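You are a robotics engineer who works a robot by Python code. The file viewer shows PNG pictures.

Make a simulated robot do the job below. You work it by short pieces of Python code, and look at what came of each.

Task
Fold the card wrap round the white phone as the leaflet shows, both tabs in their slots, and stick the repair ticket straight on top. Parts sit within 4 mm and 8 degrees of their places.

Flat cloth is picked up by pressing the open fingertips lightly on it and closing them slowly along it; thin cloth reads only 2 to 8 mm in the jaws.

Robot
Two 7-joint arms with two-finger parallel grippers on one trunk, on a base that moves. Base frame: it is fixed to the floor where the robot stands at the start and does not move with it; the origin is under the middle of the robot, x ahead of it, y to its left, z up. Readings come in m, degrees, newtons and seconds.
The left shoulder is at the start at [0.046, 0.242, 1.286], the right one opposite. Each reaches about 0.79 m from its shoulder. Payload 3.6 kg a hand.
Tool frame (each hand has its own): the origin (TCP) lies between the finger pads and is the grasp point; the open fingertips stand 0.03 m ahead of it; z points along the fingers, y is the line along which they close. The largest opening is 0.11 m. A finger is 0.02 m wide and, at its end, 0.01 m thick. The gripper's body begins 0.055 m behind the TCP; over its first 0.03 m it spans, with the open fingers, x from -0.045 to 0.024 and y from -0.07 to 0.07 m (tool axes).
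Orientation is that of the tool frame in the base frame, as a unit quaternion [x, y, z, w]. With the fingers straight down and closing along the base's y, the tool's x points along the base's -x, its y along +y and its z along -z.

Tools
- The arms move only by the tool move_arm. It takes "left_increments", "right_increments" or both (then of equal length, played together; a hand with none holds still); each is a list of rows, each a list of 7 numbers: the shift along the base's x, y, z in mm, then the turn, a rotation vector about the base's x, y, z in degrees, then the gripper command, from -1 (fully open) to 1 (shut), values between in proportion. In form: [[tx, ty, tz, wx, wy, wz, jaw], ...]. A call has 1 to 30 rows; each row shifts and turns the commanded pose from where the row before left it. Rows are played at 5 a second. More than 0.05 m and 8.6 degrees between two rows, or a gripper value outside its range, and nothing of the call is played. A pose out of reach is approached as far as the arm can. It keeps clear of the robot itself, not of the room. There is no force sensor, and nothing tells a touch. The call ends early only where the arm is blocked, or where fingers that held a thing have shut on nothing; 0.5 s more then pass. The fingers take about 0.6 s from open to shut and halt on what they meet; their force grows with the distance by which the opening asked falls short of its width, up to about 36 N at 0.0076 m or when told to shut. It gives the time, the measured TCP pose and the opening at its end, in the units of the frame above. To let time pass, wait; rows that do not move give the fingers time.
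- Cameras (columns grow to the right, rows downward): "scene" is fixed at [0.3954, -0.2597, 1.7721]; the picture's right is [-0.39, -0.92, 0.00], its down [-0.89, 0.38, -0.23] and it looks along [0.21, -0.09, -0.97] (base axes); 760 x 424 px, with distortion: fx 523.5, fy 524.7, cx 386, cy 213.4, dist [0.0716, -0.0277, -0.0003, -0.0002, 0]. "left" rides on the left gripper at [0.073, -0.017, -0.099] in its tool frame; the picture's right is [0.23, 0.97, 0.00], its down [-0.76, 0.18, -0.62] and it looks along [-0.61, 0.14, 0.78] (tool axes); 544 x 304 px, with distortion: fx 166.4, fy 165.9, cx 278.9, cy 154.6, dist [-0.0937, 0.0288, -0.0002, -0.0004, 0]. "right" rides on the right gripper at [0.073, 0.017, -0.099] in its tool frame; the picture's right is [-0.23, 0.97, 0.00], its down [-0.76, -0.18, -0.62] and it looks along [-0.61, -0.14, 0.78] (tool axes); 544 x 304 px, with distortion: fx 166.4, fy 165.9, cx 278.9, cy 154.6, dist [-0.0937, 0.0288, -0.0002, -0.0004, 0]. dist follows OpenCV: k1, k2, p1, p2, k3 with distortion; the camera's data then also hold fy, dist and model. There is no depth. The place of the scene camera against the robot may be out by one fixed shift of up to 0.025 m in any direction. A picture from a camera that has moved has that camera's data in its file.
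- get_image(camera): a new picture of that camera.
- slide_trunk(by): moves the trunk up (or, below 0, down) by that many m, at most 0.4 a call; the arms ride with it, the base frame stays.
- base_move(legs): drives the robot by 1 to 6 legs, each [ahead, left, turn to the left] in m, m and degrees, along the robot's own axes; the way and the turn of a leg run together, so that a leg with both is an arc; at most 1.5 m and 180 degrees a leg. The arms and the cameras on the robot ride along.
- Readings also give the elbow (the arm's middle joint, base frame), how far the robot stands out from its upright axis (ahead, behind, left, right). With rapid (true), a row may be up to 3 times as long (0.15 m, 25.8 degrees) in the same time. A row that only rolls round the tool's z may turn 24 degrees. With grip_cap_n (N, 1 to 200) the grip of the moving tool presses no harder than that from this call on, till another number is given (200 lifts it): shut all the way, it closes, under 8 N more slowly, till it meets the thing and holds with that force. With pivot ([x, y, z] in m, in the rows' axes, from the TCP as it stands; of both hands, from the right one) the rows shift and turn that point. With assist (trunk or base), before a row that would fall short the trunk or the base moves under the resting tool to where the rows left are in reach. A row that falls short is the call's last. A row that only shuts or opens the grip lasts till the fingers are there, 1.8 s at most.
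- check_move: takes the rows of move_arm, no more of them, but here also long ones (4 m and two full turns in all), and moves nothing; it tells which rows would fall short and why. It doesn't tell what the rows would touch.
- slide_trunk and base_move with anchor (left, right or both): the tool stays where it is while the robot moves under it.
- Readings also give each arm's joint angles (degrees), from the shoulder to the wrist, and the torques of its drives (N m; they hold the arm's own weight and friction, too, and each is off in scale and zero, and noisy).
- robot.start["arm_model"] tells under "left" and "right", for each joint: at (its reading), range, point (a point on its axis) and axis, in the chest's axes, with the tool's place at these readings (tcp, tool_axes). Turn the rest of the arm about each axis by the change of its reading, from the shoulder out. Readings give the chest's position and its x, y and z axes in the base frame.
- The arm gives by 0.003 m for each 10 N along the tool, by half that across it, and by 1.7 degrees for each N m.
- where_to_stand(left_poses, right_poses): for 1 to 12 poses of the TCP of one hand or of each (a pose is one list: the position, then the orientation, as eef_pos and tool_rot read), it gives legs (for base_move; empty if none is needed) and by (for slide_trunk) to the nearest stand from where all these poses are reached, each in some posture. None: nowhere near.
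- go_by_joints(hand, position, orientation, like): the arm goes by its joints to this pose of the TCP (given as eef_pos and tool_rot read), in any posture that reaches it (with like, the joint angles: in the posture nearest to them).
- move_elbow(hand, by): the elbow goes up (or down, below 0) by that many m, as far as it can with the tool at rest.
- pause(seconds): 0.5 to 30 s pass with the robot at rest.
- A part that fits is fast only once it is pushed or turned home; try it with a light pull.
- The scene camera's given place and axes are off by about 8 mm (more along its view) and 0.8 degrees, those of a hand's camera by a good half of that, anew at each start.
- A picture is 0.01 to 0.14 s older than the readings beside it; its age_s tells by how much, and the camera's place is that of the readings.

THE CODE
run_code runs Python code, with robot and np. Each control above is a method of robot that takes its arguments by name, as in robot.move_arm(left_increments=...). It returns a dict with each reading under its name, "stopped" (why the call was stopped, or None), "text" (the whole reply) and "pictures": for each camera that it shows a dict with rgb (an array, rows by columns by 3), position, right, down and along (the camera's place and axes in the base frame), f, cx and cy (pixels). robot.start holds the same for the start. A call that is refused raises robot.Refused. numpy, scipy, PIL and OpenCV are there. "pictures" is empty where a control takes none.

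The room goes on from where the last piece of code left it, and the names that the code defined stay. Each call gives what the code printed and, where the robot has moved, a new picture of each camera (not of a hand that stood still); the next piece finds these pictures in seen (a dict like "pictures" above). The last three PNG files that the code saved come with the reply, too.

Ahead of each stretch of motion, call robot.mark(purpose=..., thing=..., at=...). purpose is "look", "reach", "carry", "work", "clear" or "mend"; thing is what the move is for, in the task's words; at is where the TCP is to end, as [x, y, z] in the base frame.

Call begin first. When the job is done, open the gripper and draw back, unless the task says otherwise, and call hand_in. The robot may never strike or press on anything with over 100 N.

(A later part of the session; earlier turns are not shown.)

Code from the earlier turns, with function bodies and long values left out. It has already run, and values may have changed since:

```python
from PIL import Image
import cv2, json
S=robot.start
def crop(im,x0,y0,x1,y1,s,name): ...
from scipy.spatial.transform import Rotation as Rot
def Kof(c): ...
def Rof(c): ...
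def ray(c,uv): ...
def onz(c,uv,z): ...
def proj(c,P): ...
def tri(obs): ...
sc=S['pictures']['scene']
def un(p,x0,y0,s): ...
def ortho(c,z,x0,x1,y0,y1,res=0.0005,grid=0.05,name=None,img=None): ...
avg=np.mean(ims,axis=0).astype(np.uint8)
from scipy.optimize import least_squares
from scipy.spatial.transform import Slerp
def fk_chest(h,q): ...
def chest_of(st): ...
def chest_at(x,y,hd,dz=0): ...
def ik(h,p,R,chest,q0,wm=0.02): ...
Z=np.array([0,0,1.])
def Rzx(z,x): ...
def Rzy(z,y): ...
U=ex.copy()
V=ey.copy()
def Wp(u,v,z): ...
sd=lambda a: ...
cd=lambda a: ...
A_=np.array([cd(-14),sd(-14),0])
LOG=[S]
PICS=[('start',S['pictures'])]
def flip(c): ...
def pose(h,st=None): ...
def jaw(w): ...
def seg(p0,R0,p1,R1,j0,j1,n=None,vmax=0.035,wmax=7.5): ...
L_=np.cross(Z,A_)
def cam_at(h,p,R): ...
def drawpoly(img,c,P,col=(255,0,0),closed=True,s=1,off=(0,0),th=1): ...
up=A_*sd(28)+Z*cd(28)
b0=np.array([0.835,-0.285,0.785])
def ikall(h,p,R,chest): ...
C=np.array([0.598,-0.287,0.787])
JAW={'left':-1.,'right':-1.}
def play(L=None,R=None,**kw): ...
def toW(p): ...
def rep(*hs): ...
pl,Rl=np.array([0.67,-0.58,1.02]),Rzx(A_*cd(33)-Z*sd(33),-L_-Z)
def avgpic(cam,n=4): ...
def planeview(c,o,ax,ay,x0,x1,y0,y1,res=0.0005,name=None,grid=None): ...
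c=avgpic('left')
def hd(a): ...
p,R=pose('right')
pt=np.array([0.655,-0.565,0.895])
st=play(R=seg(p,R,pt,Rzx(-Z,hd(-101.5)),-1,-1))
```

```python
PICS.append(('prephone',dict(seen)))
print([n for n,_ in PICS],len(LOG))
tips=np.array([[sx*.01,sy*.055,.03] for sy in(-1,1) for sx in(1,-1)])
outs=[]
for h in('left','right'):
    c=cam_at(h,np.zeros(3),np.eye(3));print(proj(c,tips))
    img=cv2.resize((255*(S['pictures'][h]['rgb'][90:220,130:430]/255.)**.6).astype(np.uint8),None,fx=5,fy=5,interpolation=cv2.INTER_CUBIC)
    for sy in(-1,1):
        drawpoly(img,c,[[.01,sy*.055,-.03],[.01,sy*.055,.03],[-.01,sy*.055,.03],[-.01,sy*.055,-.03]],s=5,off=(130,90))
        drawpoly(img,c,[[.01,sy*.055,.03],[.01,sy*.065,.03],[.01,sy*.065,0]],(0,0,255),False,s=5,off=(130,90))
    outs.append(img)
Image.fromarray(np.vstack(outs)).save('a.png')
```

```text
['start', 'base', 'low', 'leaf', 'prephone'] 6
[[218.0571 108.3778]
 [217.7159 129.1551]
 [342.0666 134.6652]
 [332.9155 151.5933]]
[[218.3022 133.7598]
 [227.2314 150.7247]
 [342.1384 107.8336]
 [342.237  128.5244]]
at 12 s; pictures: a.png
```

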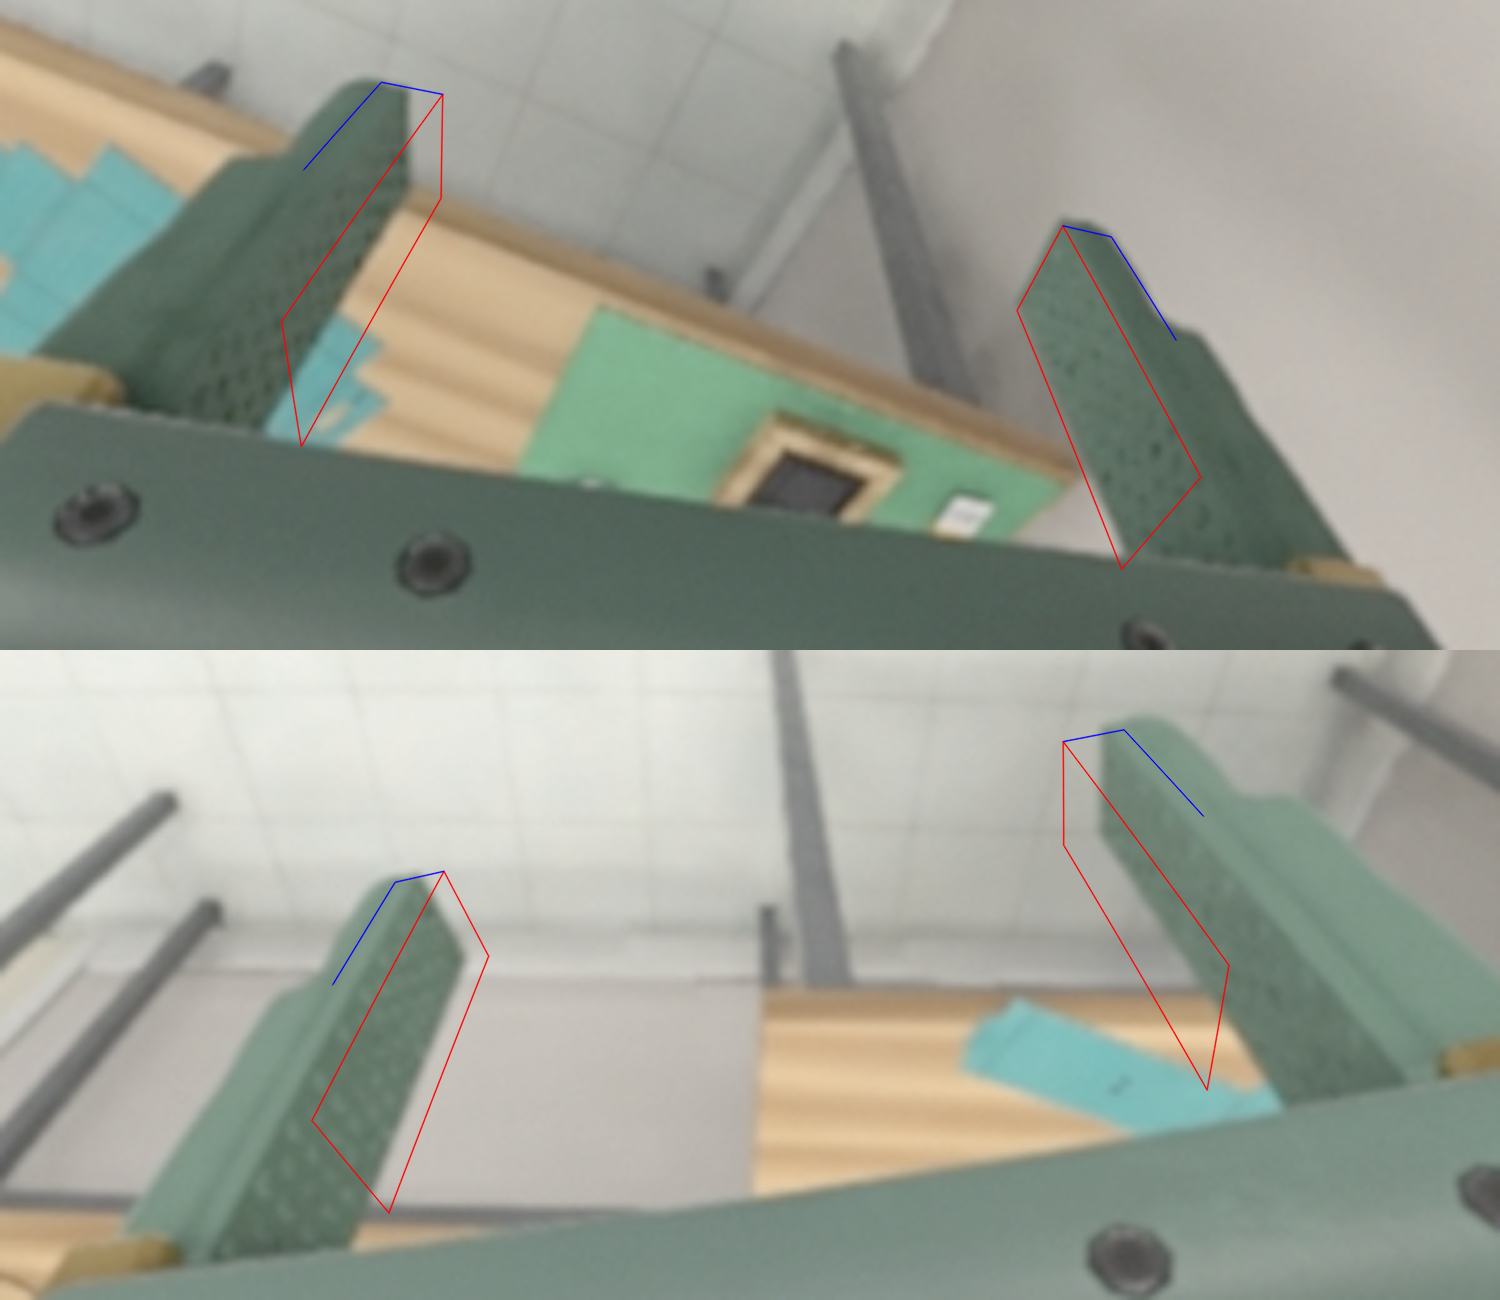

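```python
from scipy.ndimage import map_coordinates, gaussian_filter
# gripper masks (open fingers)
def mk(polys):
    m=np.zeros((304,544),np.uint8)
    for p in polys: cv2.fillPoly(m,[np.array(p,np.int32)],1)
    return cv2.dilate(m,np.ones((9,9),np.uint8))
GM={'left':mk([[(0,304),(95,230),(85,200),(108,178),(128,159),(136,160),(175,121),(187,120),(200,105),(212,107),(212,128),(183,176),(356,202),(333,150),(342,134),(352,136),(400,200),(412,206),(441,253),(485,304)]]),'right':mk([[(80,304),(102,272),(140,210),(155,206),(185,158),(203,137),(215,134),(223,151),(201,208),(387,181),(350,126),(350,105),(362,102),(390,119),(440,165),(452,167),(514,237),(544,255),(544,304)]])}
def blob(img,uv,r=7):
    g=img.astype(float).mean(2);x,y=uv
    ys,xs=np.mgrid[y-r-5:y+r+6,x-r-7:x+r+8];p=g[ys,xs];col=img[ys,xs].astype(float)
    t=col[...,1]-col[...,0];bg=np.median(np.r_[t[-1],t[:,0],t[:,-1]])
    m=(t<bg*0.5).astype(np.uint8);n,lab=cv2.connectedComponents(m);m=lab==lab[r+5,r+7]
    return np.array([xs[m].mean(),ys[m].mean()]),m.sum()
SCR={}
for h,l in(('left',[(149,193),(217,203),(360,219),(406,223)]),('right',[(145,236),(195,232),(356,212),(431,200)])):
    a=np.mean([P[h]['rgb'] for n,P in PICS[:3]],0)
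    SCR[h]=np.array([blob(a,uv)[0] for uv in l]);print([blob(a,uv) for uv in l])
TIP={'left':np.array([un(p,130,90,5) for p in[(408,87),(411,187),(1062,221),(1017,308)]]),'right':np.array([un((p[0],p[1]-650),130,90,5) for p in[(420,874),(467,958),(1102,727),(1100,833)]])}
names=['a','b','h1','h2','sw','ls','f2','t2','tw0','tw1','h3','h4','ll','f4','t4','fw0','fw1','uw0','uw1','s1a','s1b','s1w','s3a','s3b','s3w']
G0=dict(a=80,b=39,h1=27.5,h2=28.5,sw=28.5,ls=162,f2=14,t2=8,tw0=15,tw1=12,h3=31.5,h4=33,ll=86,f4=16,t4=8,fw0=56,fw1=48,uw0=23,uw1=19,s1a=10,s1b=16.5,s1w=17,s3a=12,s3b=18.5,s3w=25)
def outline(g):
    g=type('g',(),g);a,b=g.a,g.b;e=a+g.h2+g.ls+g.f2;l=b+g.h4+g.ll
    o=[(-a,-b),(-a,-b-g.h3),(a,-b-g.h3),(a,-b),(a+g.h2,-b),(a+g.h2,-g.sw),(e,-g.sw),(e,-g.tw0),(e+g.t2,-g.tw1),(e+g.t2,g.tw1),(e,g.tw0),(e,g.sw),(a+g.h2,g.sw),(a+g.h2,b),(a,b),(a,l),(g.fw0,l),(g.fw1,l+g.f4),(g.uw0,l+g.f4),(g.uw1,l+g.f4+g.t4),(-g.uw1,l+g.f4+g.t4),(-g.uw0,l+g.f4),(-g.fw1,l+g.f4),(-g.fw0,l),(-a,l),(-a,b),(-a-g.h1,b),(-a-g.h1,-b)]
    s1=[(-a-g.s1a,-g.s1w),(-a-g.s1b,-g.s1w),(-a-g.s1b,g.s1w),(-a-g.s1a,g.s1w)]
    s3=[(-g.s3w,-b-g.s3a),(g.s3w,-b-g.s3a),(g.s3w,-b-g.s3b),(-g.s3w,-b-g.s3b)]
    E=[]
    for P in(o,s1,s3):
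        for i in range(len(P)): E.append((P[i],P[(i+1)%len(P)]))
    return np.array(E)/1000
CAL={h:np.zeros(7) for h in('scene','left','right')}
CAL['scene'][:3]=Rof(sc)@np.array([-0.011,0.02,0])
def cor(c,h,cal=None,dp=0):
    k=CAL[h] if cal is None else cal;R=Rof(c);d=dict(c);M=cv2.Rodrigues(k[3:6])[0]@R
    d.update(position=c['position']+R.T@k[:3]+dp,right=M[0],down=M[1],along=M[2],f=c['f']*(1+k[6]),fy=c['fy']*(1+k[6]));return d
def teal(img):
    f=img.astype(float);return (f[...,1]+f[...,2])/2-f[...,0]
def w3(P2,wp):
    u=hd(wp[3]-90);v=hd(wp[3]);return wp[:3]+P2[:,:1]*u+P2[:,1:2]*v
def find_edges(c,h,g,wp,rad=4,mask=True):
    E=outline(g);T=teal(c['rgb']);obs=[]
    for i,(p,q) in enumerate(E):
        uv=proj(c,w3(np.array([p,q]),wp))
        Lp=min(np.linalg.norm(uv[1]-uv[0]),300)
        if Lp<3.5: continue
        ts=np.linspace(0,1,max(3,int(Lp/3)+1))[1:-1]
        P=p+ts[:,None]*(q-p);d=(q-p)/np.linalg.norm(q-p);no=np.array([d[1],-d[0]])
        a=proj(c,w3(P,wp));tg=proj(c,w3(P+d*1e-4,wp))-a;ou=proj(c,w3(P+no*1e-4,wp))-a
        for t,x,tt,oo in zip(ts,a,tg,ou):
            if not(6<x[0]<T.shape[1]-6 and 6<x[1]<T.shape[0]-6): continue
            if mask and h in GM and GM[h][int(x[1]),int(x[0])]: continue
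            n=np.array([tt[1],-tt[0]]);n/=np.linalg.norm(n);n*=np.sign(n@oo)
            s=np.arange(-rad,rad+.01,.1);pr=map_coordinates(T,[x[1]+s*n[1],x[0]+s*n[0]],order=1)
            gr=-gaussian_filter(np.gradient(pr,.1),6);k=gr.argmax()
            if gr[k]>15 and 2<k<len(s)-3: obs.append(np.r_[i,t,x+s[k]*n,n])
    return np.array(obs)
views=[('scene',dict(sc,rgb=avg))]+[('left',P['left']) for n,P in PICS[:4]]+[('right',P['right']) for n,P in PICS]
G=dict(G0);WP=np.array([0.598,-0.287,0.787,-38.3])
def unpack(x):
    return x[:4],dict(zip(names,x[4:29])),{h:x[29+7*i:36+7*i] for i,h in enumerate(('scene','left','right'))},x[50:57],x[57:].reshape(-1,3)
gp0=np.array([0.024,0.056,0.028,-0.066,0.010,0.055,0.030])
def resid(x,OB,split=False):
    wp,g,cal,gp,dps=unpack(x);E=outline(g);r=[]
    for (h,c),ob,dp in zip(views,OB,dps):
        if len(ob)==0: r.append(np.zeros(0));continue
        e=E[ob[:,0].astype(int)];P=e[:,0]+ob[:,1:2]*(e[:,1]-e[:,0])
        r.append(((proj(cor(c,h,cal[h],dp),w3(P,wp))-ob[:,2:4])*ob[:,4:6]).sum(1)/0.5)
    for h in('left','right'):
        c=cor(cam_at(h,np.zeros(3),np.eye(3)),h,cal[h])
        r.append((proj(c,[[gp[0],y,gp[3]] for y in(-gp[1],-gp[2],gp[2],gp[1])])-SCR[h]).ravel()/0.5)
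        r.append((proj(c,[[sx*gp[4],sy*gp[5],gp[6]] for sy in(-1,1) for sx in(1,-1)])-TIP[h]).ravel()/0.5)
    if split: return r
    r.append((np.array([g[k]-G0[k] for k in names]))/5)
    r.append(cal['scene']/[.02,.02,.025,.015,.015,.015,.003])
    for h in('left','right'): r.append(cal[h]/[.004,.004,.008,.008,.008,.008,.003])
    r.append((gp-gp0)/[.003,.02,.02,.02,.0005,.001,.001]);r.append(dps.ravel()/0.0008)
    return np.concatenate(r)
x=np.r_[WP,[G[k] for k in names],CAL['scene'],CAL['left'],CAL['right'],gp0,np.zeros(3*len(views))]
for it,rad in enumerate((6,4,2.5)):
    wp,g,cal,gp,dps=unpack(x)
    OB=[find_edges(cor(c,h,cal[h],dp),h,g,wp,rad) for (h,c),dp in zip(views,dps)]
    s=least_squares(resid,x,args=(OB,),loss='soft_l1',x_scale='jac',max_nfev=25);x=s.x
    print([(len(r),round(float(np.sqrt(np.mean(r**2))*.5),2)) for r in resid(x,OB,True) if len(r)])
wp,g,cal,gp,dps=unpack(x);print(wp,{k:round(v,1) for k,v in g.items()},cal,gp,dps,sep='\n')
```

```text
[(array([148.9863, 192.6096]), np.int64(146)), (array([216.4219, 202.7891]), np.int64(128)), (array([359.975, 219.075]), np.int64(80)), (array([405.3385, 223.2308]), np.int64(65))]
[(array([143.593 , 236.6163]), np.int64(86)), (array([194.4234, 231.6306]), np.int64(111)), (array([355.6952, 212.0053]), np.int64(187)), (array([431.3212, 199.8964]), np.int64(193))]
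[(207, 0.13), (14, 1.18), (161, 0.15), (181, 0.1), (95, 0.51), (27, 0.79), (35, 2.85), (30, 2.81), (34, 1.69), (4, 0.25), (8, 0.28), (8, 0.55), (8, 0.23), (8, 0.31)]
[(206, 0.1), (118, 0.15), (175, 0.15), (193, 0.09), (87, 0.44), (26, 0.13), (48, 0.39), (32, 0.93), (51, 0.29), (24, 0.74), (8, 0.09), (8, 0.54), (8, 0.13), (8, 0.14)]
[(212, 0.09), (115, 0.15), (179, 0.14), (195, 0.1), (84, 0.14), (26, 0.15), (91, 0.16), (66, 0.22), (56, 0.17), (23, 0.21), (8, 0.08), (8, 0.52), (8, 0.16), (8, 0.15)]
[  0.5972  -0.2833   0.798  -38.1613]
{'a': np.float64(78.5), 'b': np.float64(38.1), 'h1': np.float64(26.8), 'h2': np.float64(28.7), 'sw': np.float64(28.0), 'ls': np.float64(161.1), 'f2': np.float64(13.1), 't2': np.float64(7.4), 'tw0': np.float64(13.5), 'tw1': np.float64(13.3), 'h3': np.float64(31.9), 'h4': np.float64(32.8), 'll': np.float64(85.8), 'f4': np.float64(16.7), 't4': np.float64(7.7), 'fw0': np.float64(56.6), 'fw1': np.float64(47.8), 'uw0': np.float64(23.7), 'uw1': np.float64(16.8), 's1a': np.float64(8.8), 's1b': np.float64(15.9), 's1w': np.float64(15.9), 's3a': np.float64(12.1), 's3b': np.float64(18.4), 's3w': np.float64(24.4)}
{'scene': array([-0.0137,  0.0112,  0.0001,  0.0062,  0.0031, -0.0002, -0.    ]), 'left': array([ 0.0017,  0.0011,  0.0038, -0.0014, -0.0041, -0.0114,  0.0046]), 'right': array([-0.0014, -0.0011,  0.0111,  0.0035, -0.0036, -0.0036,  0.0008])}
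[ 0.0229  0.0466  0.0256 -0.0639  0.0094  0.0559  0.0296]
[[-0.      0.     -0.    ]
 [-0.0005  0.0017  0.0003]
 [ 0.0021  0.0011  0.0004]
 [-0.      0.0007 -0.0002]
 [-0.0087 -0.0098 -0.0013]
 [ 0.0002  0.0005  0.0003]
 [ 0.0004 -0.0005 -0.0004]
 [ 0.0014 -0.0004  0.0002]
 [ 0.0001 -0.0005 -0.0011]
 [-0.007  -0.0004  0.0047]]
at 12 s; pictures: none, as the robot has not moved
```

```python
def overlay(c,g,wp,s=2.5):
    img=cv2.resize(c['rgb'],None,fx=s,fy=s,interpolation=cv2.INTER_CUBIC)
    for e in outline(g): drawpoly(img,c,w3(e,wp),closed=False,s=s)
    return img
o=[]
for i in(4,9):
    h,c=views[i];img=overlay(cor(c,h,cal[h]),g,wp)
    for ob in OB[i]: cv2.circle(img,tuple(np.round((ob[2:4]+.5)*2.5-.5).astype(int)),1,(255,255,0),-1)
    o.append(img)
Image.fromarray(np.vstack(o)).save('a.png')
```

```text
at 12 s; pictures: a.png
```

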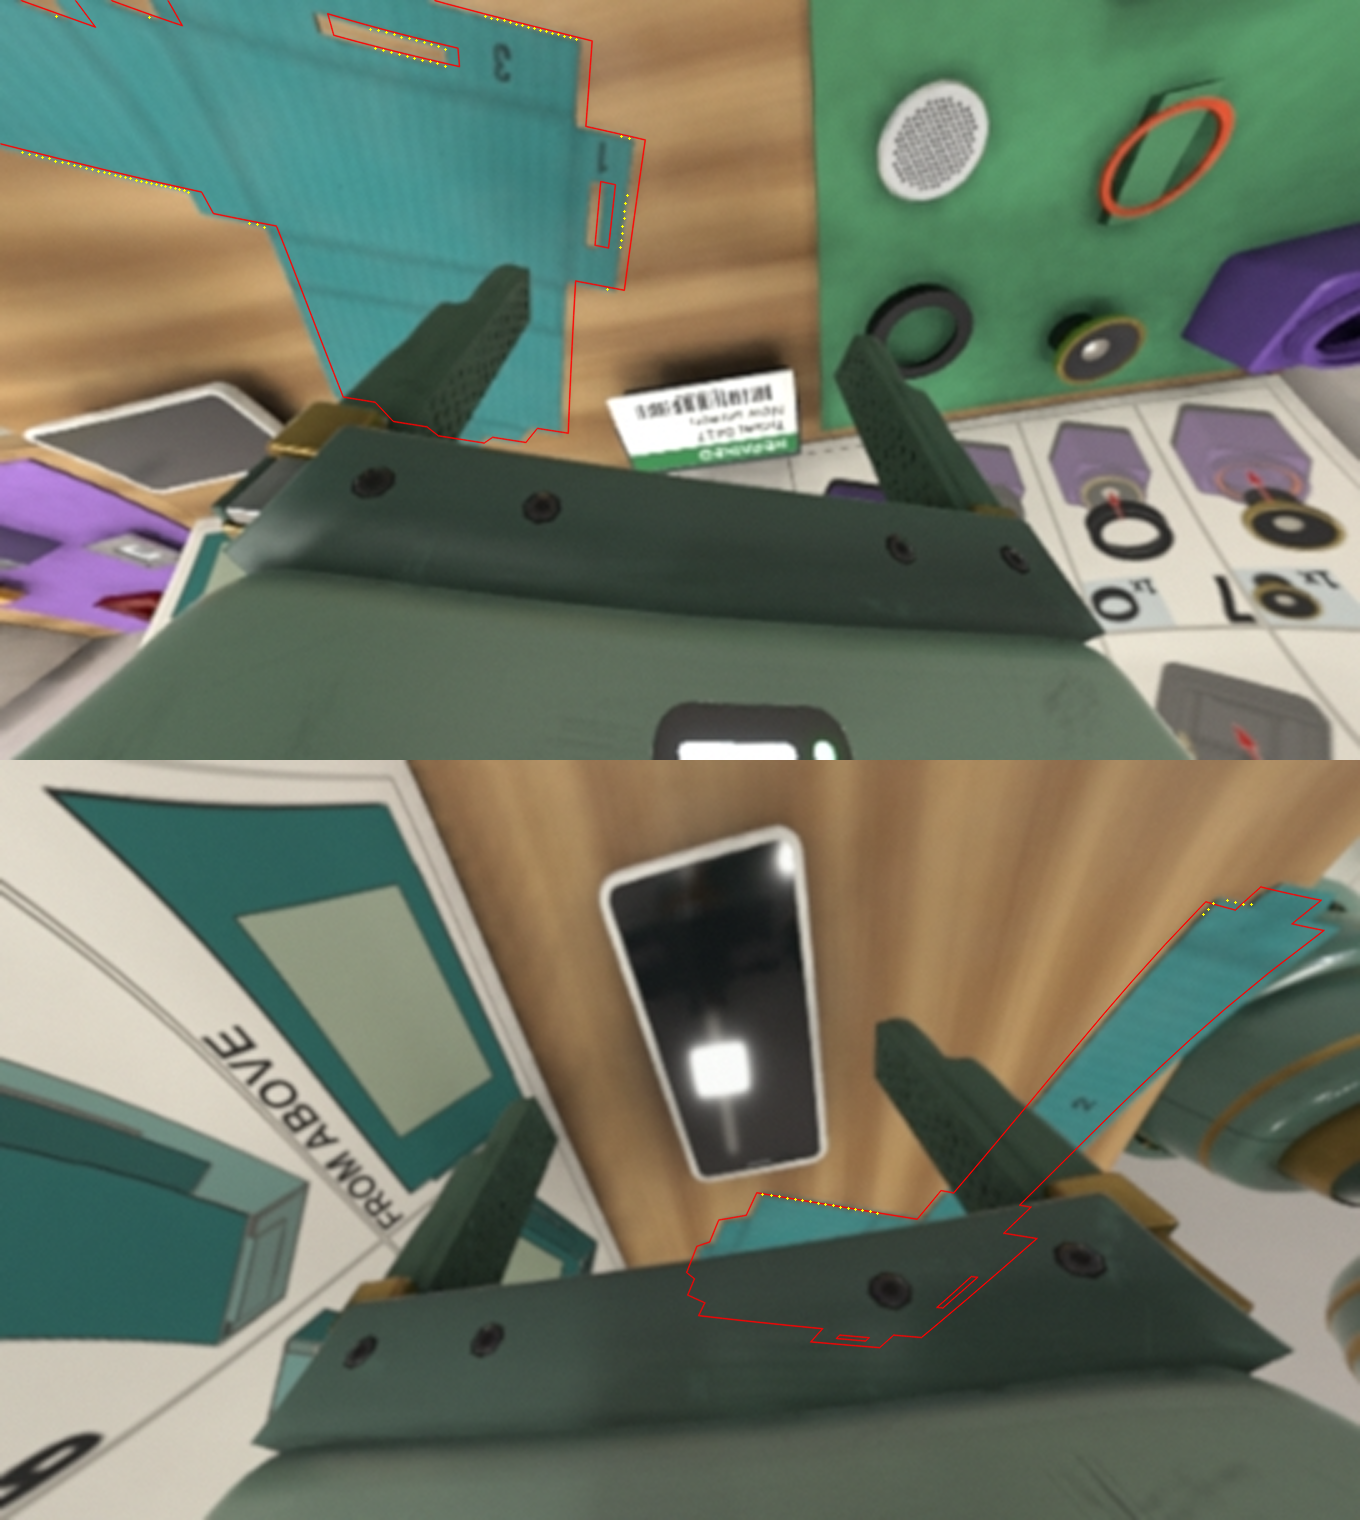

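```python
x[57:]=0;x[57+12:57+15]=-U*0.004;x[57+27:57+30]=V*0.003
for it,rad in enumerate((4,3,2.5)):
    wp,g,cal,gp,dps=unpack(x)
    OB=[find_edges(cor(c,h,cal[h],dp),h,g,wp,rad) for (h,c),dp in zip(views,dps)]
    s=least_squares(resid,x,args=(OB,),loss='soft_l1',f_scale=2,x_scale='jac',max_nfev=25);x=s.x
    print([(len(r),round(float(np.sqrt(np.mean(r**2))*.5),2)) for r in resid(x,OB,True) if len(r)])
wp,g,cal,gp,dps=unpack(x);print(wp,{k:round(float(v),1) for k,v in g.items()},cal,gp,dps,sep='\n')
o=[]
for i in(4,9):
    h,c=views[i];img=overlay(cor(c,h,cal[h]),g,wp)
    for ob in OB[i]: cv2.circle(img,tuple(np.round((ob[2:4]+.5)*2.5-.5).astype(int)),1,(255,255,0),-1)
    o.append(img)
Image.fromarray(np.vstack(o)).save('a.png')
```

```text
[(209, 0.09), (117, 0.12), (173, 0.15), (193, 0.11), (193, 0.1), (26, 0.13), (92, 0.14), (63, 0.17), (74, 0.18), (78, 0.26), (8, 0.09), (8, 0.52), (8, 0.13), (8, 0.14)]
[(206, 0.08), (113, 0.12), (177, 0.15), (194, 0.1), (194, 0.1), (26, 0.14), (94, 0.14), (62, 0.14), (75, 0.14), (80, 0.16), (8, 0.1), (8, 0.51), (8, 0.13), (8, 0.14)]
[(207, 0.08), (113, 0.12), (177, 0.15), (194, 0.1), (194, 0.1), (26, 0.14), (94, 0.13), (64, 0.14), (77, 0.14), (82, 0.16), (8, 0.09), (8, 0.51), (8, 0.13), (8, 0.14)]
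[  0.5938  -0.2854   0.8011 -38.2156]
{'a': 78.0, 'b': 37.9, 'h1': 26.6, 'h2': 28.5, 'sw': 27.9, 'ls': 160.6, 'f2': 12.6, 't2': 7.5, 'tw0': 14.5, 'tw1': 12.4, 'h3': 31.7, 'h4': 32.4, 'll': 85.4, 'f4': 16.3, 't4': 8.1, 'fw0': 56.2, 'fw1': 48.0, 'uw0': 23.3, 'uw1': 20.0, 's1a': 8.8, 's1b': 15.3, 's1w': 16.2, 's3a': 12.1, 's3b': 18.4, 's3w': 24.1}
{'scene': array([-0.013 ,  0.011 ,  0.0028,  0.0083,  0.0008, -0.0008,  0.    ]), 'left': array([ 0.0019,  0.0014,  0.0029, -0.0039, -0.0024, -0.0118,  0.0026]), 'right': array([-0.0014, -0.0009,  0.0101,  0.002 , -0.0038, -0.0045, -0.0002])}
[ 0.0231  0.0469  0.0258 -0.0647  0.0095  0.0565  0.0299]
[[-0.      0.     -0.    ]
 [-0.0005  0.0001  0.0005]
 [ 0.0012 -0.0002  0.0004]
 [-0.0012 -0.0007  0.0002]
 [-0.0001  0.0007 -0.0008]
 [ 0.0005  0.      0.0006]
 [-0.0001 -0.0001 -0.0003]
 [ 0.0006 -0.0001  0.0009]
 [ 0.0004 -0.0002 -0.0008]
 [-0.0007  0.0004 -0.0007]]
at 12 s; pictures: a.png
```

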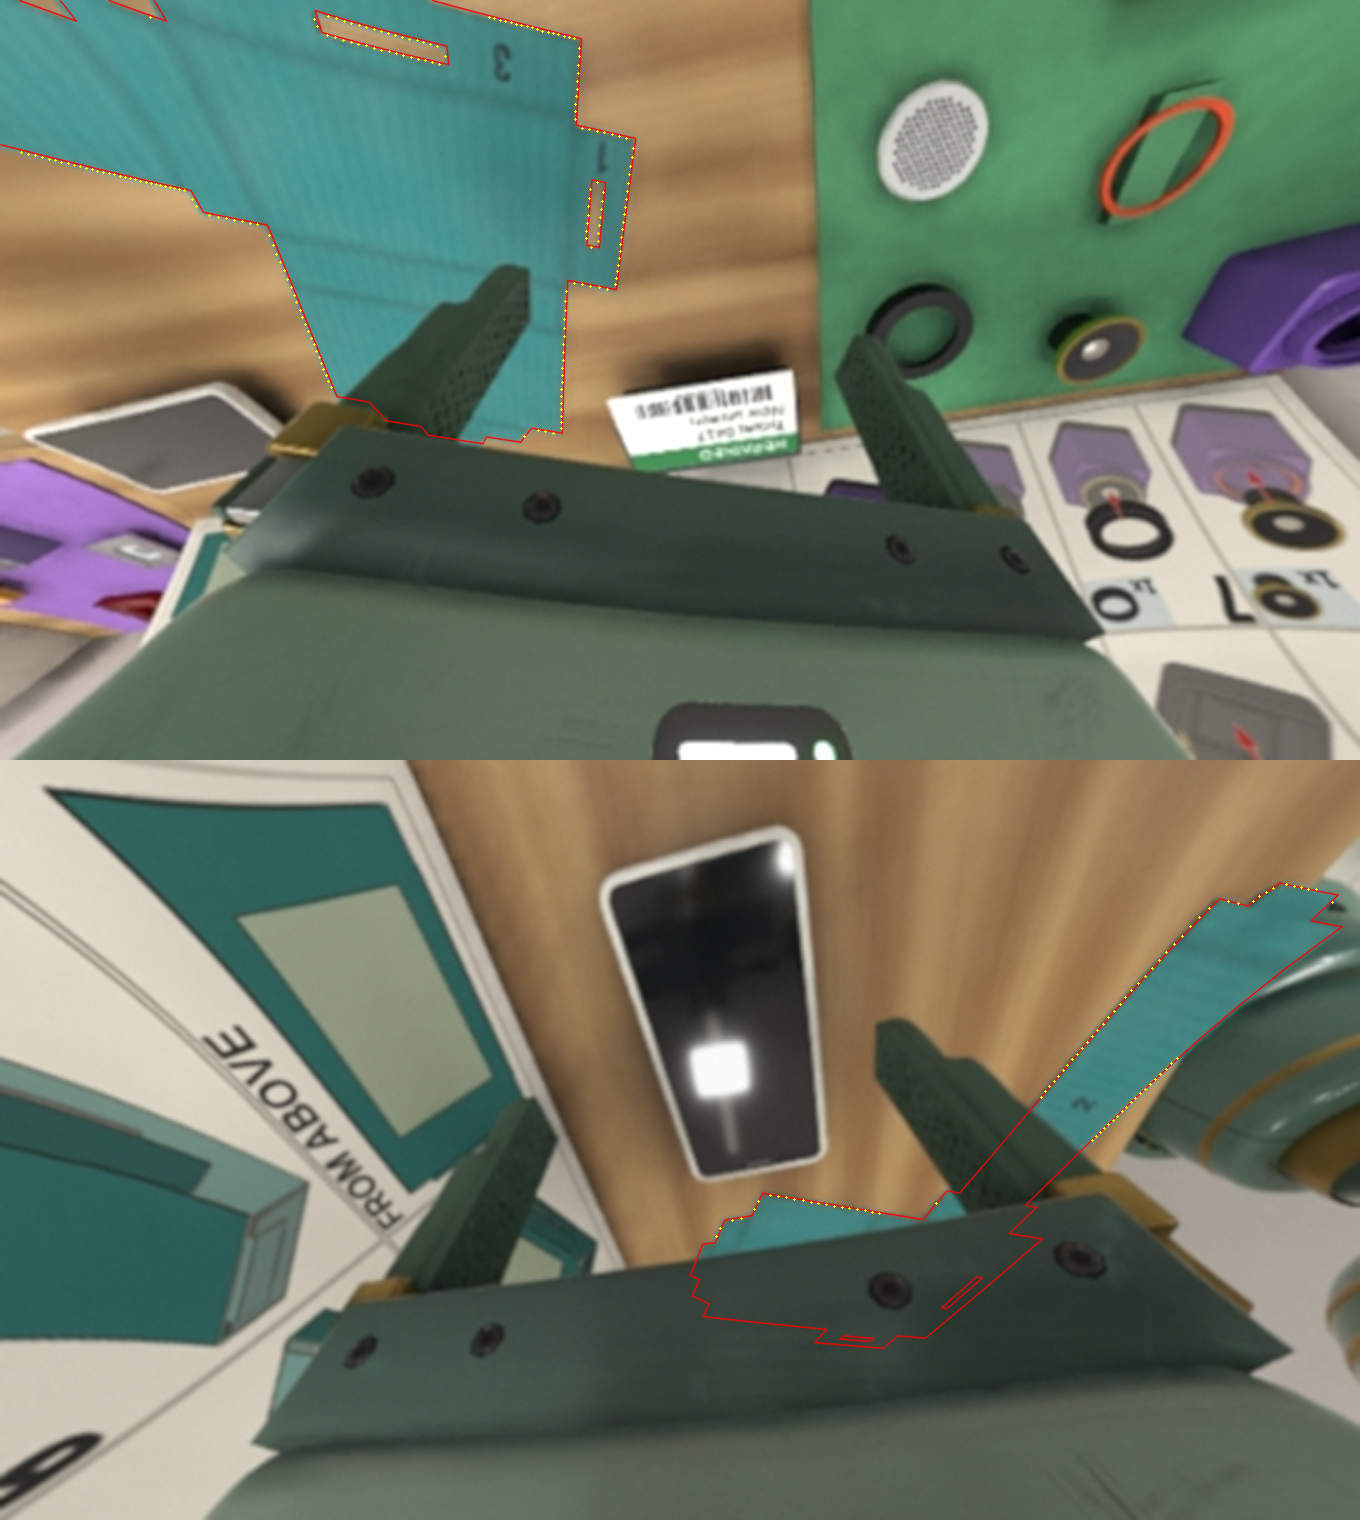

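```python
CAL={h:v.copy() for h,v in cal.items()};G=dict(g);WP=wp.copy();XB=x.copy();OB0=OB
C=np.array([WP[0],WP[1],0.800]);V=hd(WP[3]);U=hd(WP[3]-90)
CV=[(h,cor(c,h,None,dp)) for (h,c),dp in zip(views,dps)]
def edge_obs(c,h,E3,F,rad,thr,mask=True,step=3):
    # E3: list of (p,q,outward); F: feature image, falls outward
    obs=[]
    for i,(p,q,no) in enumerate(E3):
        uv=proj(c,[p,q]);Lp=min(np.linalg.norm(uv[1]-uv[0]),300)
        if Lp<3.5: continue
        ts=np.linspace(0,1,max(3,int(Lp/step)+1))[1:-1];P=p+ts[:,None]*(q-p);d=(q-p)/np.linalg.norm(q-p)
        a=proj(c,P);tg=proj(c,P+d*1e-4)-a;ou=proj(c,P+no*1e-4)-a
        for t,x_,tt,oo in zip(ts,a,tg,ou):
            if not(6<x_[0]<F.shape[1]-6 and 6<x_[1]<F.shape[0]-6): continue
            if mask is True:
                if h in GM and GM[h][int(x_[1]),int(x_[0])]: continue
            elif mask is not None and mask is not False:
                if mask[int(x_[1]),int(x_[0])]: continue
            n=np.array([tt[1],-tt[0]]);n/=np.linalg.norm(n);n*=np.sign(n@oo)
            s=np.arange(-rad,rad+.01,.1);pr=map_coordinates(F,[x_[1]+s*n[1],x_[0]+s*n[0]],order=1)
            gr=-gaussian_filter(np.gradient(pr,.1),6);k=gr.argmax()
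            if gr[k]>thr and 2<k<len(s)-3: obs.append(np.r_[i,t,x_+s[k]*n,n])
    return np.array(obs).reshape(-1,6)
def fit_edges(model,x0,cams,feat,thr=15,rads=(5,3,2),prior=None,mask=True,verbose=True):
    x_=np.array(x0,float)
    for rad in rads:
        O=[edge_obs(c,h,model(x_),feat(c['rgb']),rad,thr,c.get('mask',mask)) for h,c in cams]
        def f(y,split=False):
            E=np.array(model(y));r=[]
            for (h,c),ob in zip(cams,O):
                e=E[ob[:,0].astype(int)];r.append(((proj(c,e[:,0]+ob[:,1:2]*(e[:,1]-e[:,0]))-ob[:,2:4])*ob[:,4:6]).sum(1))
            if split: return r
            return np.concatenate(r+([0.5*(y-x0)/prior] if prior is not None else []))
        x_=least_squares(f,x_,loss='soft_l1',f_scale=0.4,x_scale='jac').x
    if verbose: print([(len(r),round(float(np.sqrt(np.mean(r**2))),2)) if len(r) else 0 for r in f(x_,True)])
    return x_
def rect(y,m=0.0):
    c=np.array(y[:3]);v=hd(y[3]);u=hd(y[3]-90);a,b=y[4],y[5]
    return [(c-u*(a-m)+s*v*b,c+u*(a-m)+s*v*b,s*v) for s in(-1,1)]+[(c+s*u*a-v*(b-m),c+s*u*a+v*(b-m),s*u) for s in(-1,1)]
dark=lambda im:-im.astype(float).mean(2)
print(onz(CV[0][1],[un((1170,172),250,110,5)],0.825))
PH=fit_edges(lambda y:rect(y,0.008),[0.649,-0.556,0.825,-11,0.071,0.033],[CV[i] for i in(0,1,2,3,4,8,9)],dark,thr=25)
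print(PH)
blue=lambda im:im[...,2].astype(float)
print(onz(CV[0][1],[un((205,205),250,110,5)],0.85))
o=[]
for i in(9,4,8,1):
    h,c=CV[i];uv=proj(c,PH[:3])[0];x0_=int(np.clip(uv[0]-70,0,404));y0_=int(np.clip(uv[1]-95,0,150))
    img=cv2.resize(c['rgb'][y0_:y0_+150,x0_:x0_+140],None,fx=5,fy=5,interpolation=cv2.INTER_CUBIC)
    for e in rect(PH): drawpoly(img,c,e[:2],closed=False,s=5,off=(x0_,y0_))
    for dz in(0,-0.008):
        for e in rect(PH+[0,0,dz,0,.003,.003]): drawpoly(img,c,e[:2],(0,0,255),closed=False,s=5,off=(x0_,y0_))
    o.append(img)
Image.fromarray(np.vstack([np.hstack(o[:2]),np.hstack(o[2:])])).save('a.png')
```

```text
[[ 0.6429 -0.5515  0.825 ]]
[(52, 0.18), (46, 0.54), (8, 0.43), (6, 0.24), (45, 0.25), (8, 0.4), (81, 0.23)]
[  0.6447  -0.5518   0.823  -10.7104   0.069    0.0316]
[[ 0.7642 -0.2109  0.85  ]]
at 12 s; pictures: a.png
```

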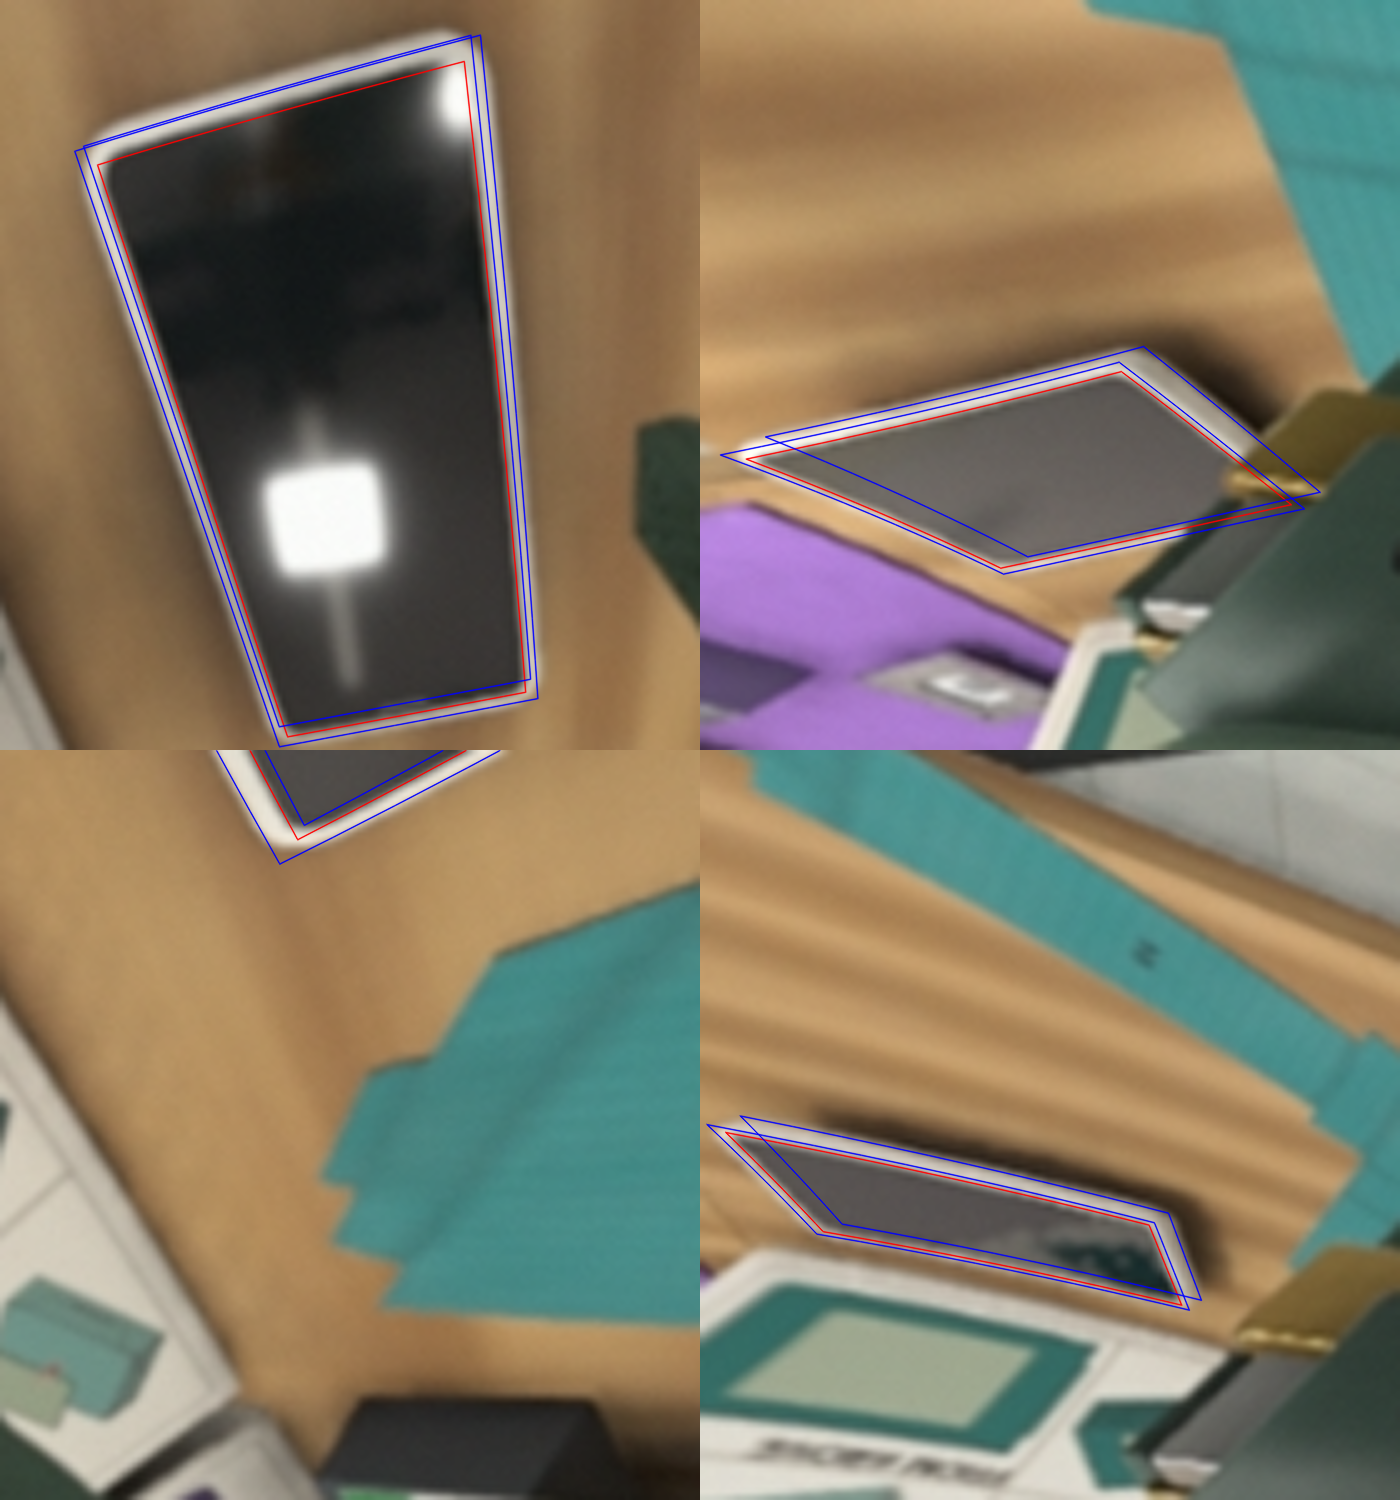

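```python
def pth(h,wps,vmax=0.035,wmax=7.5,start=None):
    p,R=start or pose(h);j=JAW[h];rows=[]
    for w in wps:
        p1=p if w[0] is None else np.array(w[0]);R1=R if w[1] is None else w[1];j1=j if w[2] is None else w[2]
        rows+=seg(p,R,p1,R1,j,j1,w[3] if len(w)>3 else None,vmax,wmax);p,R,j=p1,R1,j1
    return rows
Rg=Rzx(-Z,hd(PH[3]-90));pg=np.array([PH[0],PH[1],0.8462])
robot.mark(purpose='reach',thing='white phone',at=list(pg))
st=play(R=pth('right',[(pg+Z*0.02,Rg,jaw(0.092),2),(pg,None,None,2)]));rep('right');print(Rot.from_matrix(pose('right')[1]@Rg.T).as_rotvec(degrees=True))
c_pre=cor(avgpic('right',2),'right')
st=play(R=[[0,0,0,0,0,0,1]],grip_cap_n=25);rep('right');print(st['text'])
```

```text
right t 13.5 [ 0.6434 -0.5517  0.8457] W [178.5 203.7  45.7] w 0.0918 q [68.7, 35.4, -76.8, 83.7, 98.0, -100.7, -15.7] tau [10.65, 2.46, 5.02, 2.57, -0.2, 0.13, 0.05]
[-0.4992 -0.116   0.1601]
right t 14.6 [ 0.6434 -0.552   0.8458] W [178.7 203.9  45.8] w 0.0705 q [68.7, 35.5, -76.8, 83.7, 98.0, -100.7, -15.7] tau [9.88, 1.7, 4.39, 2.1, 0.03, -0.2, 0.07]
t: 14.6
left_eef_pos: [0.6854, -0.1762, 0.9144]
left_tool_rot: [0.327, 0.945, 0.002, -0.001]
left_grip_width: 0.11
left_joint angles: [101.0, 34.8, -113.0, 102.2, 111.8, -81.8, 66.6]
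left_joint torques: [14.79, 0.04, 7.58, -1.34, -0.07, -0.44, 0.09]
left_elbow: [0.6162, 0.0824, 1.2101]
right_eef_pos: [0.6434, -0.552, 0.8458]
right_tool_rot: [-0.639, 0.769, -0.004, -0.002]
right_grip_width: 0.0705
right_joint angles: [68.7, 35.5, -76.8, 83.7, 98.0, -100.7, -15.7]
right_joint torques: [9.88, 1.7, 4.39, 2.1, 0.03, -0.2, 0.07]
right_elbow: [0.3891, -0.6815, 1.0792]
right joints allow a turn about the tool's z of: [190.0, -150.0]
trunk travel left (down, up): [-0.32, 0.443]
robot x, y, heading: [0.19, -0.2204, -14.1]
stands out: [0.58, 0.296, 0.47, 0.473]
chest position: [0.2354, -0.2315, 1.2066]
chest axes: [[0.9612, -0.2429, -0.1306], [0.245, 0.9695, -0.0001], [0.1267, -0.0319, 0.9914]]
at 15 s; pictures: scene, right
```

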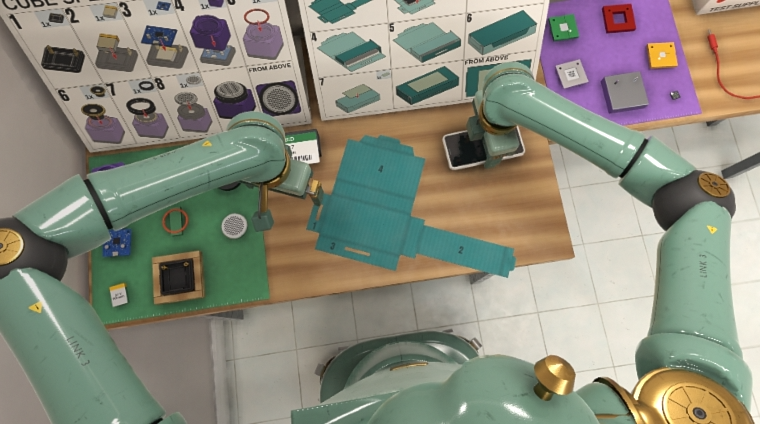

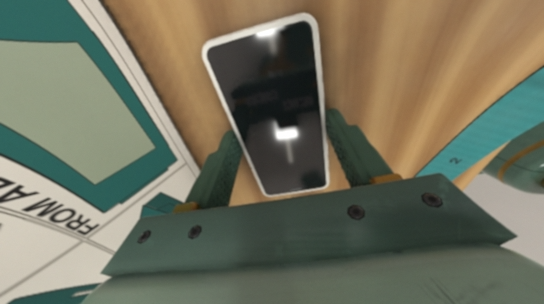

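```python
CMD={'left':(np.array([0.6852,-0.1764,0.9144]),pose('left')[1]),'right':(np.array([0.6437,-0.5519,0.8456]),pose('right')[1])}
def play(L=None,R=None,**kw):
    n=max(len(L or []),len(R or []))
    if L: L=L+[[0,0,0,0,0,0,L[-1][6]]]*(n-len(L))
    if R: R=R+[[0,0,0,0,0,0,R[-1][6]]]*(n-len(R))
    for i in range(0,n,30):
        a={}
        if L: a['left_increments']=L[i:i+30]
        if R: a['right_increments']=R[i:i+30]
        st=robot.move_arm(**a,**kw);LOG.append(st)
        for h in('left','right'):
            for r in a.get(h+'_increments',[]):
                p,M=CMD[h];CMD[h]=(p+np.array(r[:3])/1000,Rot.from_rotvec(r[3:6],degrees=True).as_matrix()@M);JAW[h]=r[6]
        if st['stopped']: print('STOPPED',st['stopped'],st['text']);break
    return st
def pth(h,wps,vmax=0.035,wmax=7.5,start=None):
    p,R=start or CMD[h];j=JAW[h];rows=[]
    for w in wps:
        p1=p if w[0] is None else np.array(w[0]);R1=R if w[1] is None else w[1];j1=j if w[2] is None else w[2]
        rows+=seg(p,R,p1,R1,j,j1,w[3] if len(w)>3 else None,vmax,wmax);p,R,j=p1,R1,j1
    return rows
def WM(): return np.array([U,V,Z])
def rep(*hs):
    st=LOG[-1]
    for h in hs or('left','right'):
        p,R=pose(h);print(h,'t',st['t'],'W',np.round(toW(p),1),'tip',np.round(toW(p+R[:,2]*.03),1),'err',np.round(WM()@(p-CMD[h][0])*1000,1),np.round(WM()@Rot.from_matrix(R@CMD[h][1].T).as_rotvec(degrees=True),1),'w',st[h+'_grip_width'],'\n   q',st[h+'_joint angles'],'tau',st[h+'_joint torques'])
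c=cor(seen['right'],'right')
PH2=fit_edges(lambda y:rect(np.r_[y,PH[4:]],0.008),PH[:4],[('right',c)],dark,thr=25);print(PH2,fit_edges(lambda y:rect(np.r_[y,PH[4:]],0.008),PH[:4],[('right',c_pre)],dark,thr=25))
Rp=Rzx(-Z,U);pp=Wp(0,0,42)
robot.mark(purpose='carry',thing='white phone',at=list(Wp(0,0,32)))
p0,R0=CMD['right']
sl=Slerp([0,1],Rot.from_matrix([R0,Rp]))
Rr=pth('right',[(p0+Z*0.012,None,None,2),(p0*.9+pp*.1+Z*0.03,sl(.1).as_matrix(),None,2),(p0*.1+pp*.9+Z*0.025,sl(.9).as_matrix(),None,8),(pp,Rp,None,2)])
Lr=pth('left',[(Wp(-135,0,70),Rzx(-Z,-U),jaw(0.0),13)])
print(robot.check_move(left_increments=Lr)['text'])
st=play(L=Lr,R=Rr);rep()
```

```text
[(108, 0.09)]
[(109, 0.1)]
[  0.6434  -0.5523   0.8231 -10.654 ] [  0.6444  -0.5525   0.8232 -10.6537]
every row is in reach
left t 18.0 W [-134.    -0.4   72.1] tip [-134.    -0.6   42.1] err [ 1.  -0.4  2.1] [-0.4 -0.1 -0.2] w 0.0 
   q [88.1, 35.2, -103.9, 100.1, 104.1, -86.4, -21.5] tau [15.05, 0.77, 7.49, -0.48, -0.07, -0.39, 0.11]
right t 18.0 W [ 1.7  0.7 41.3] tip [ 1.6  0.6 11.3] err [ 1.7  0.7 -0.7] [-0.2  0.1 -0.2] w 0.0705 
   q [71.4, 6.4, -90.9, 88.3, 96.6, -103.3, 49.6] tau [9.99, -2.97, 5.43, 2.85, -0.13, 0.17, 0.0]
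at 18 s; pictures: scene, right, left
```

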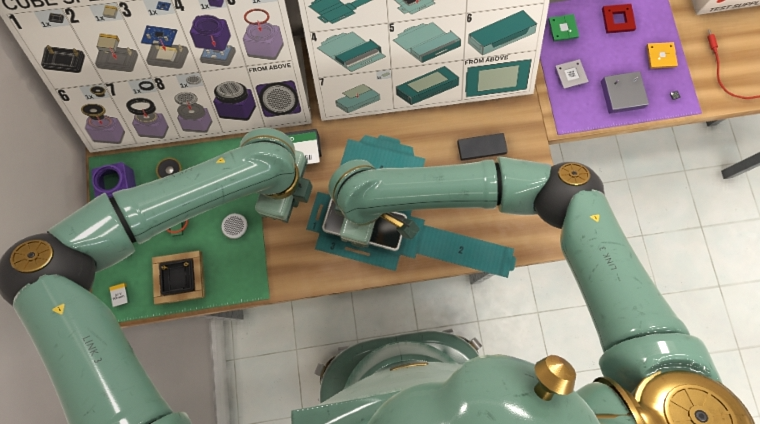

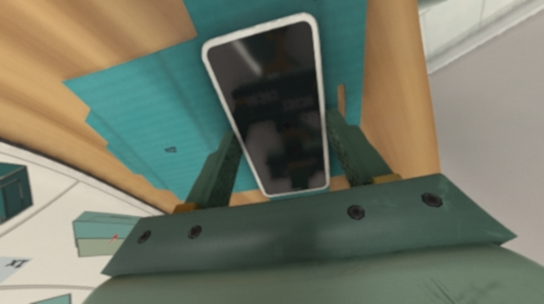

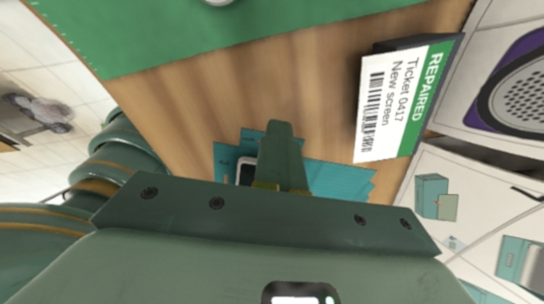

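```python
def flat_edges(y,idx=None):
    E=outline(G);out=[]
    for i,(p,q) in enumerate(E):
        if idx is not None and i not in idx: continue
        d=(q-p)/np.linalg.norm(q-p);no=np.array([d[1],-d[0]]);P=w3(np.array([p,q,p+no]),y);out.append((P[0],P[1],P[2]-P[0]))
    return out
BODY={'left':mk([[(0,304),(95,230),(85,200),(108,178),(128,165),(412,206),(441,253),(485,304)]]),'right':mk([[(80,304),(102,272),(140,212),(440,170),(452,167),(514,237),(544,255),(544,304)]])}
def gmask(h,w):
    c=cor(cam_at(h,np.zeros(3),np.eye(3)),h);polys=[]
    for s in(-1,1):
        P=[[x_,s*(w/2+t),z_] for x_ in(-.01,.01) for t,z_ in((0,.03),(.011,.03),(.017,0),(.026,-.05),(0,-.05))]
        polys.append(cv2.convexHull(proj(c,P).astype(np.int32)).reshape(-1,2))
    return mk(polys)|BODY[h]
def cam(h,n=2):
    c=cor(avgpic(h,n),h)
    if h!='scene': c['mask']=gmask(h,LOG[-1][h+'_grip_width'])
    return c
cr=cam('right');cl=cam('left')
ph=fit_edges(lambda y:rect(np.r_[y,PH[4:]],0.008),np.r_[Wp(1,0,18.5),WP[3]],[('right',cr)],dark,thr=25)
w_=fit_edges(lambda y:flat_edges(y,[0,1,2,13,14,15,16,17,18,19,20,21,22,23,24]),WP,[('right',cr)],teal,thr=25,rads=(3,2))
print(toW(ph[:3]),ph[3],toW(w_[:3]),w_[3])
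wl=fit_edges(lambda y:flat_edges(np.r_[y[:2],WP[2],y[2]],[0,1,23,24,25,26,27]),WP[[0,1,3]],[('left',cl)],teal,thr=25,rads=(3,2));print(toW(np.r_[wl[:2],0.8]),wl[2])
CV.append(('left',cl));CV.append(('right',cr))
print(tri([(CV[0][1],un((220,700),250,120,14)),(CV[4][1],un((1303,886),100,0,6)),(cl,(361.5,56.5))]))
print(tri([(CV[0][1],un((980,592),250,120,14)),(CV[4][1],un((853,958),100,0,6)),(cl,(352.5,162.5))]))
crop(cl['rgb'],200,20,480,210,5,'a.png')
```

```text
[(93, 0.12)]
[(91, 0.13)]
[ 1.6271 -0.8846 19.7108] -38.667116495593376 [ 0.6699 -0.5232  1.4778] -38.36435541424887
[(21, 0.06)]
[2.5612 2.1101 0.    ] -38.29839138567957
(array([ 0.7528, -0.1548,  0.8402]), [array([-0. , -0.5]), array([-0.6,  1.3]), array([-3.5, -1.4])])
(array([ 0.7282, -0.2521,  0.8391]), [array([-0.1, -0.5]), array([-0.3,  1. ]), array([-2.1, -0.9])])
at 18 s; pictures: a.png
```

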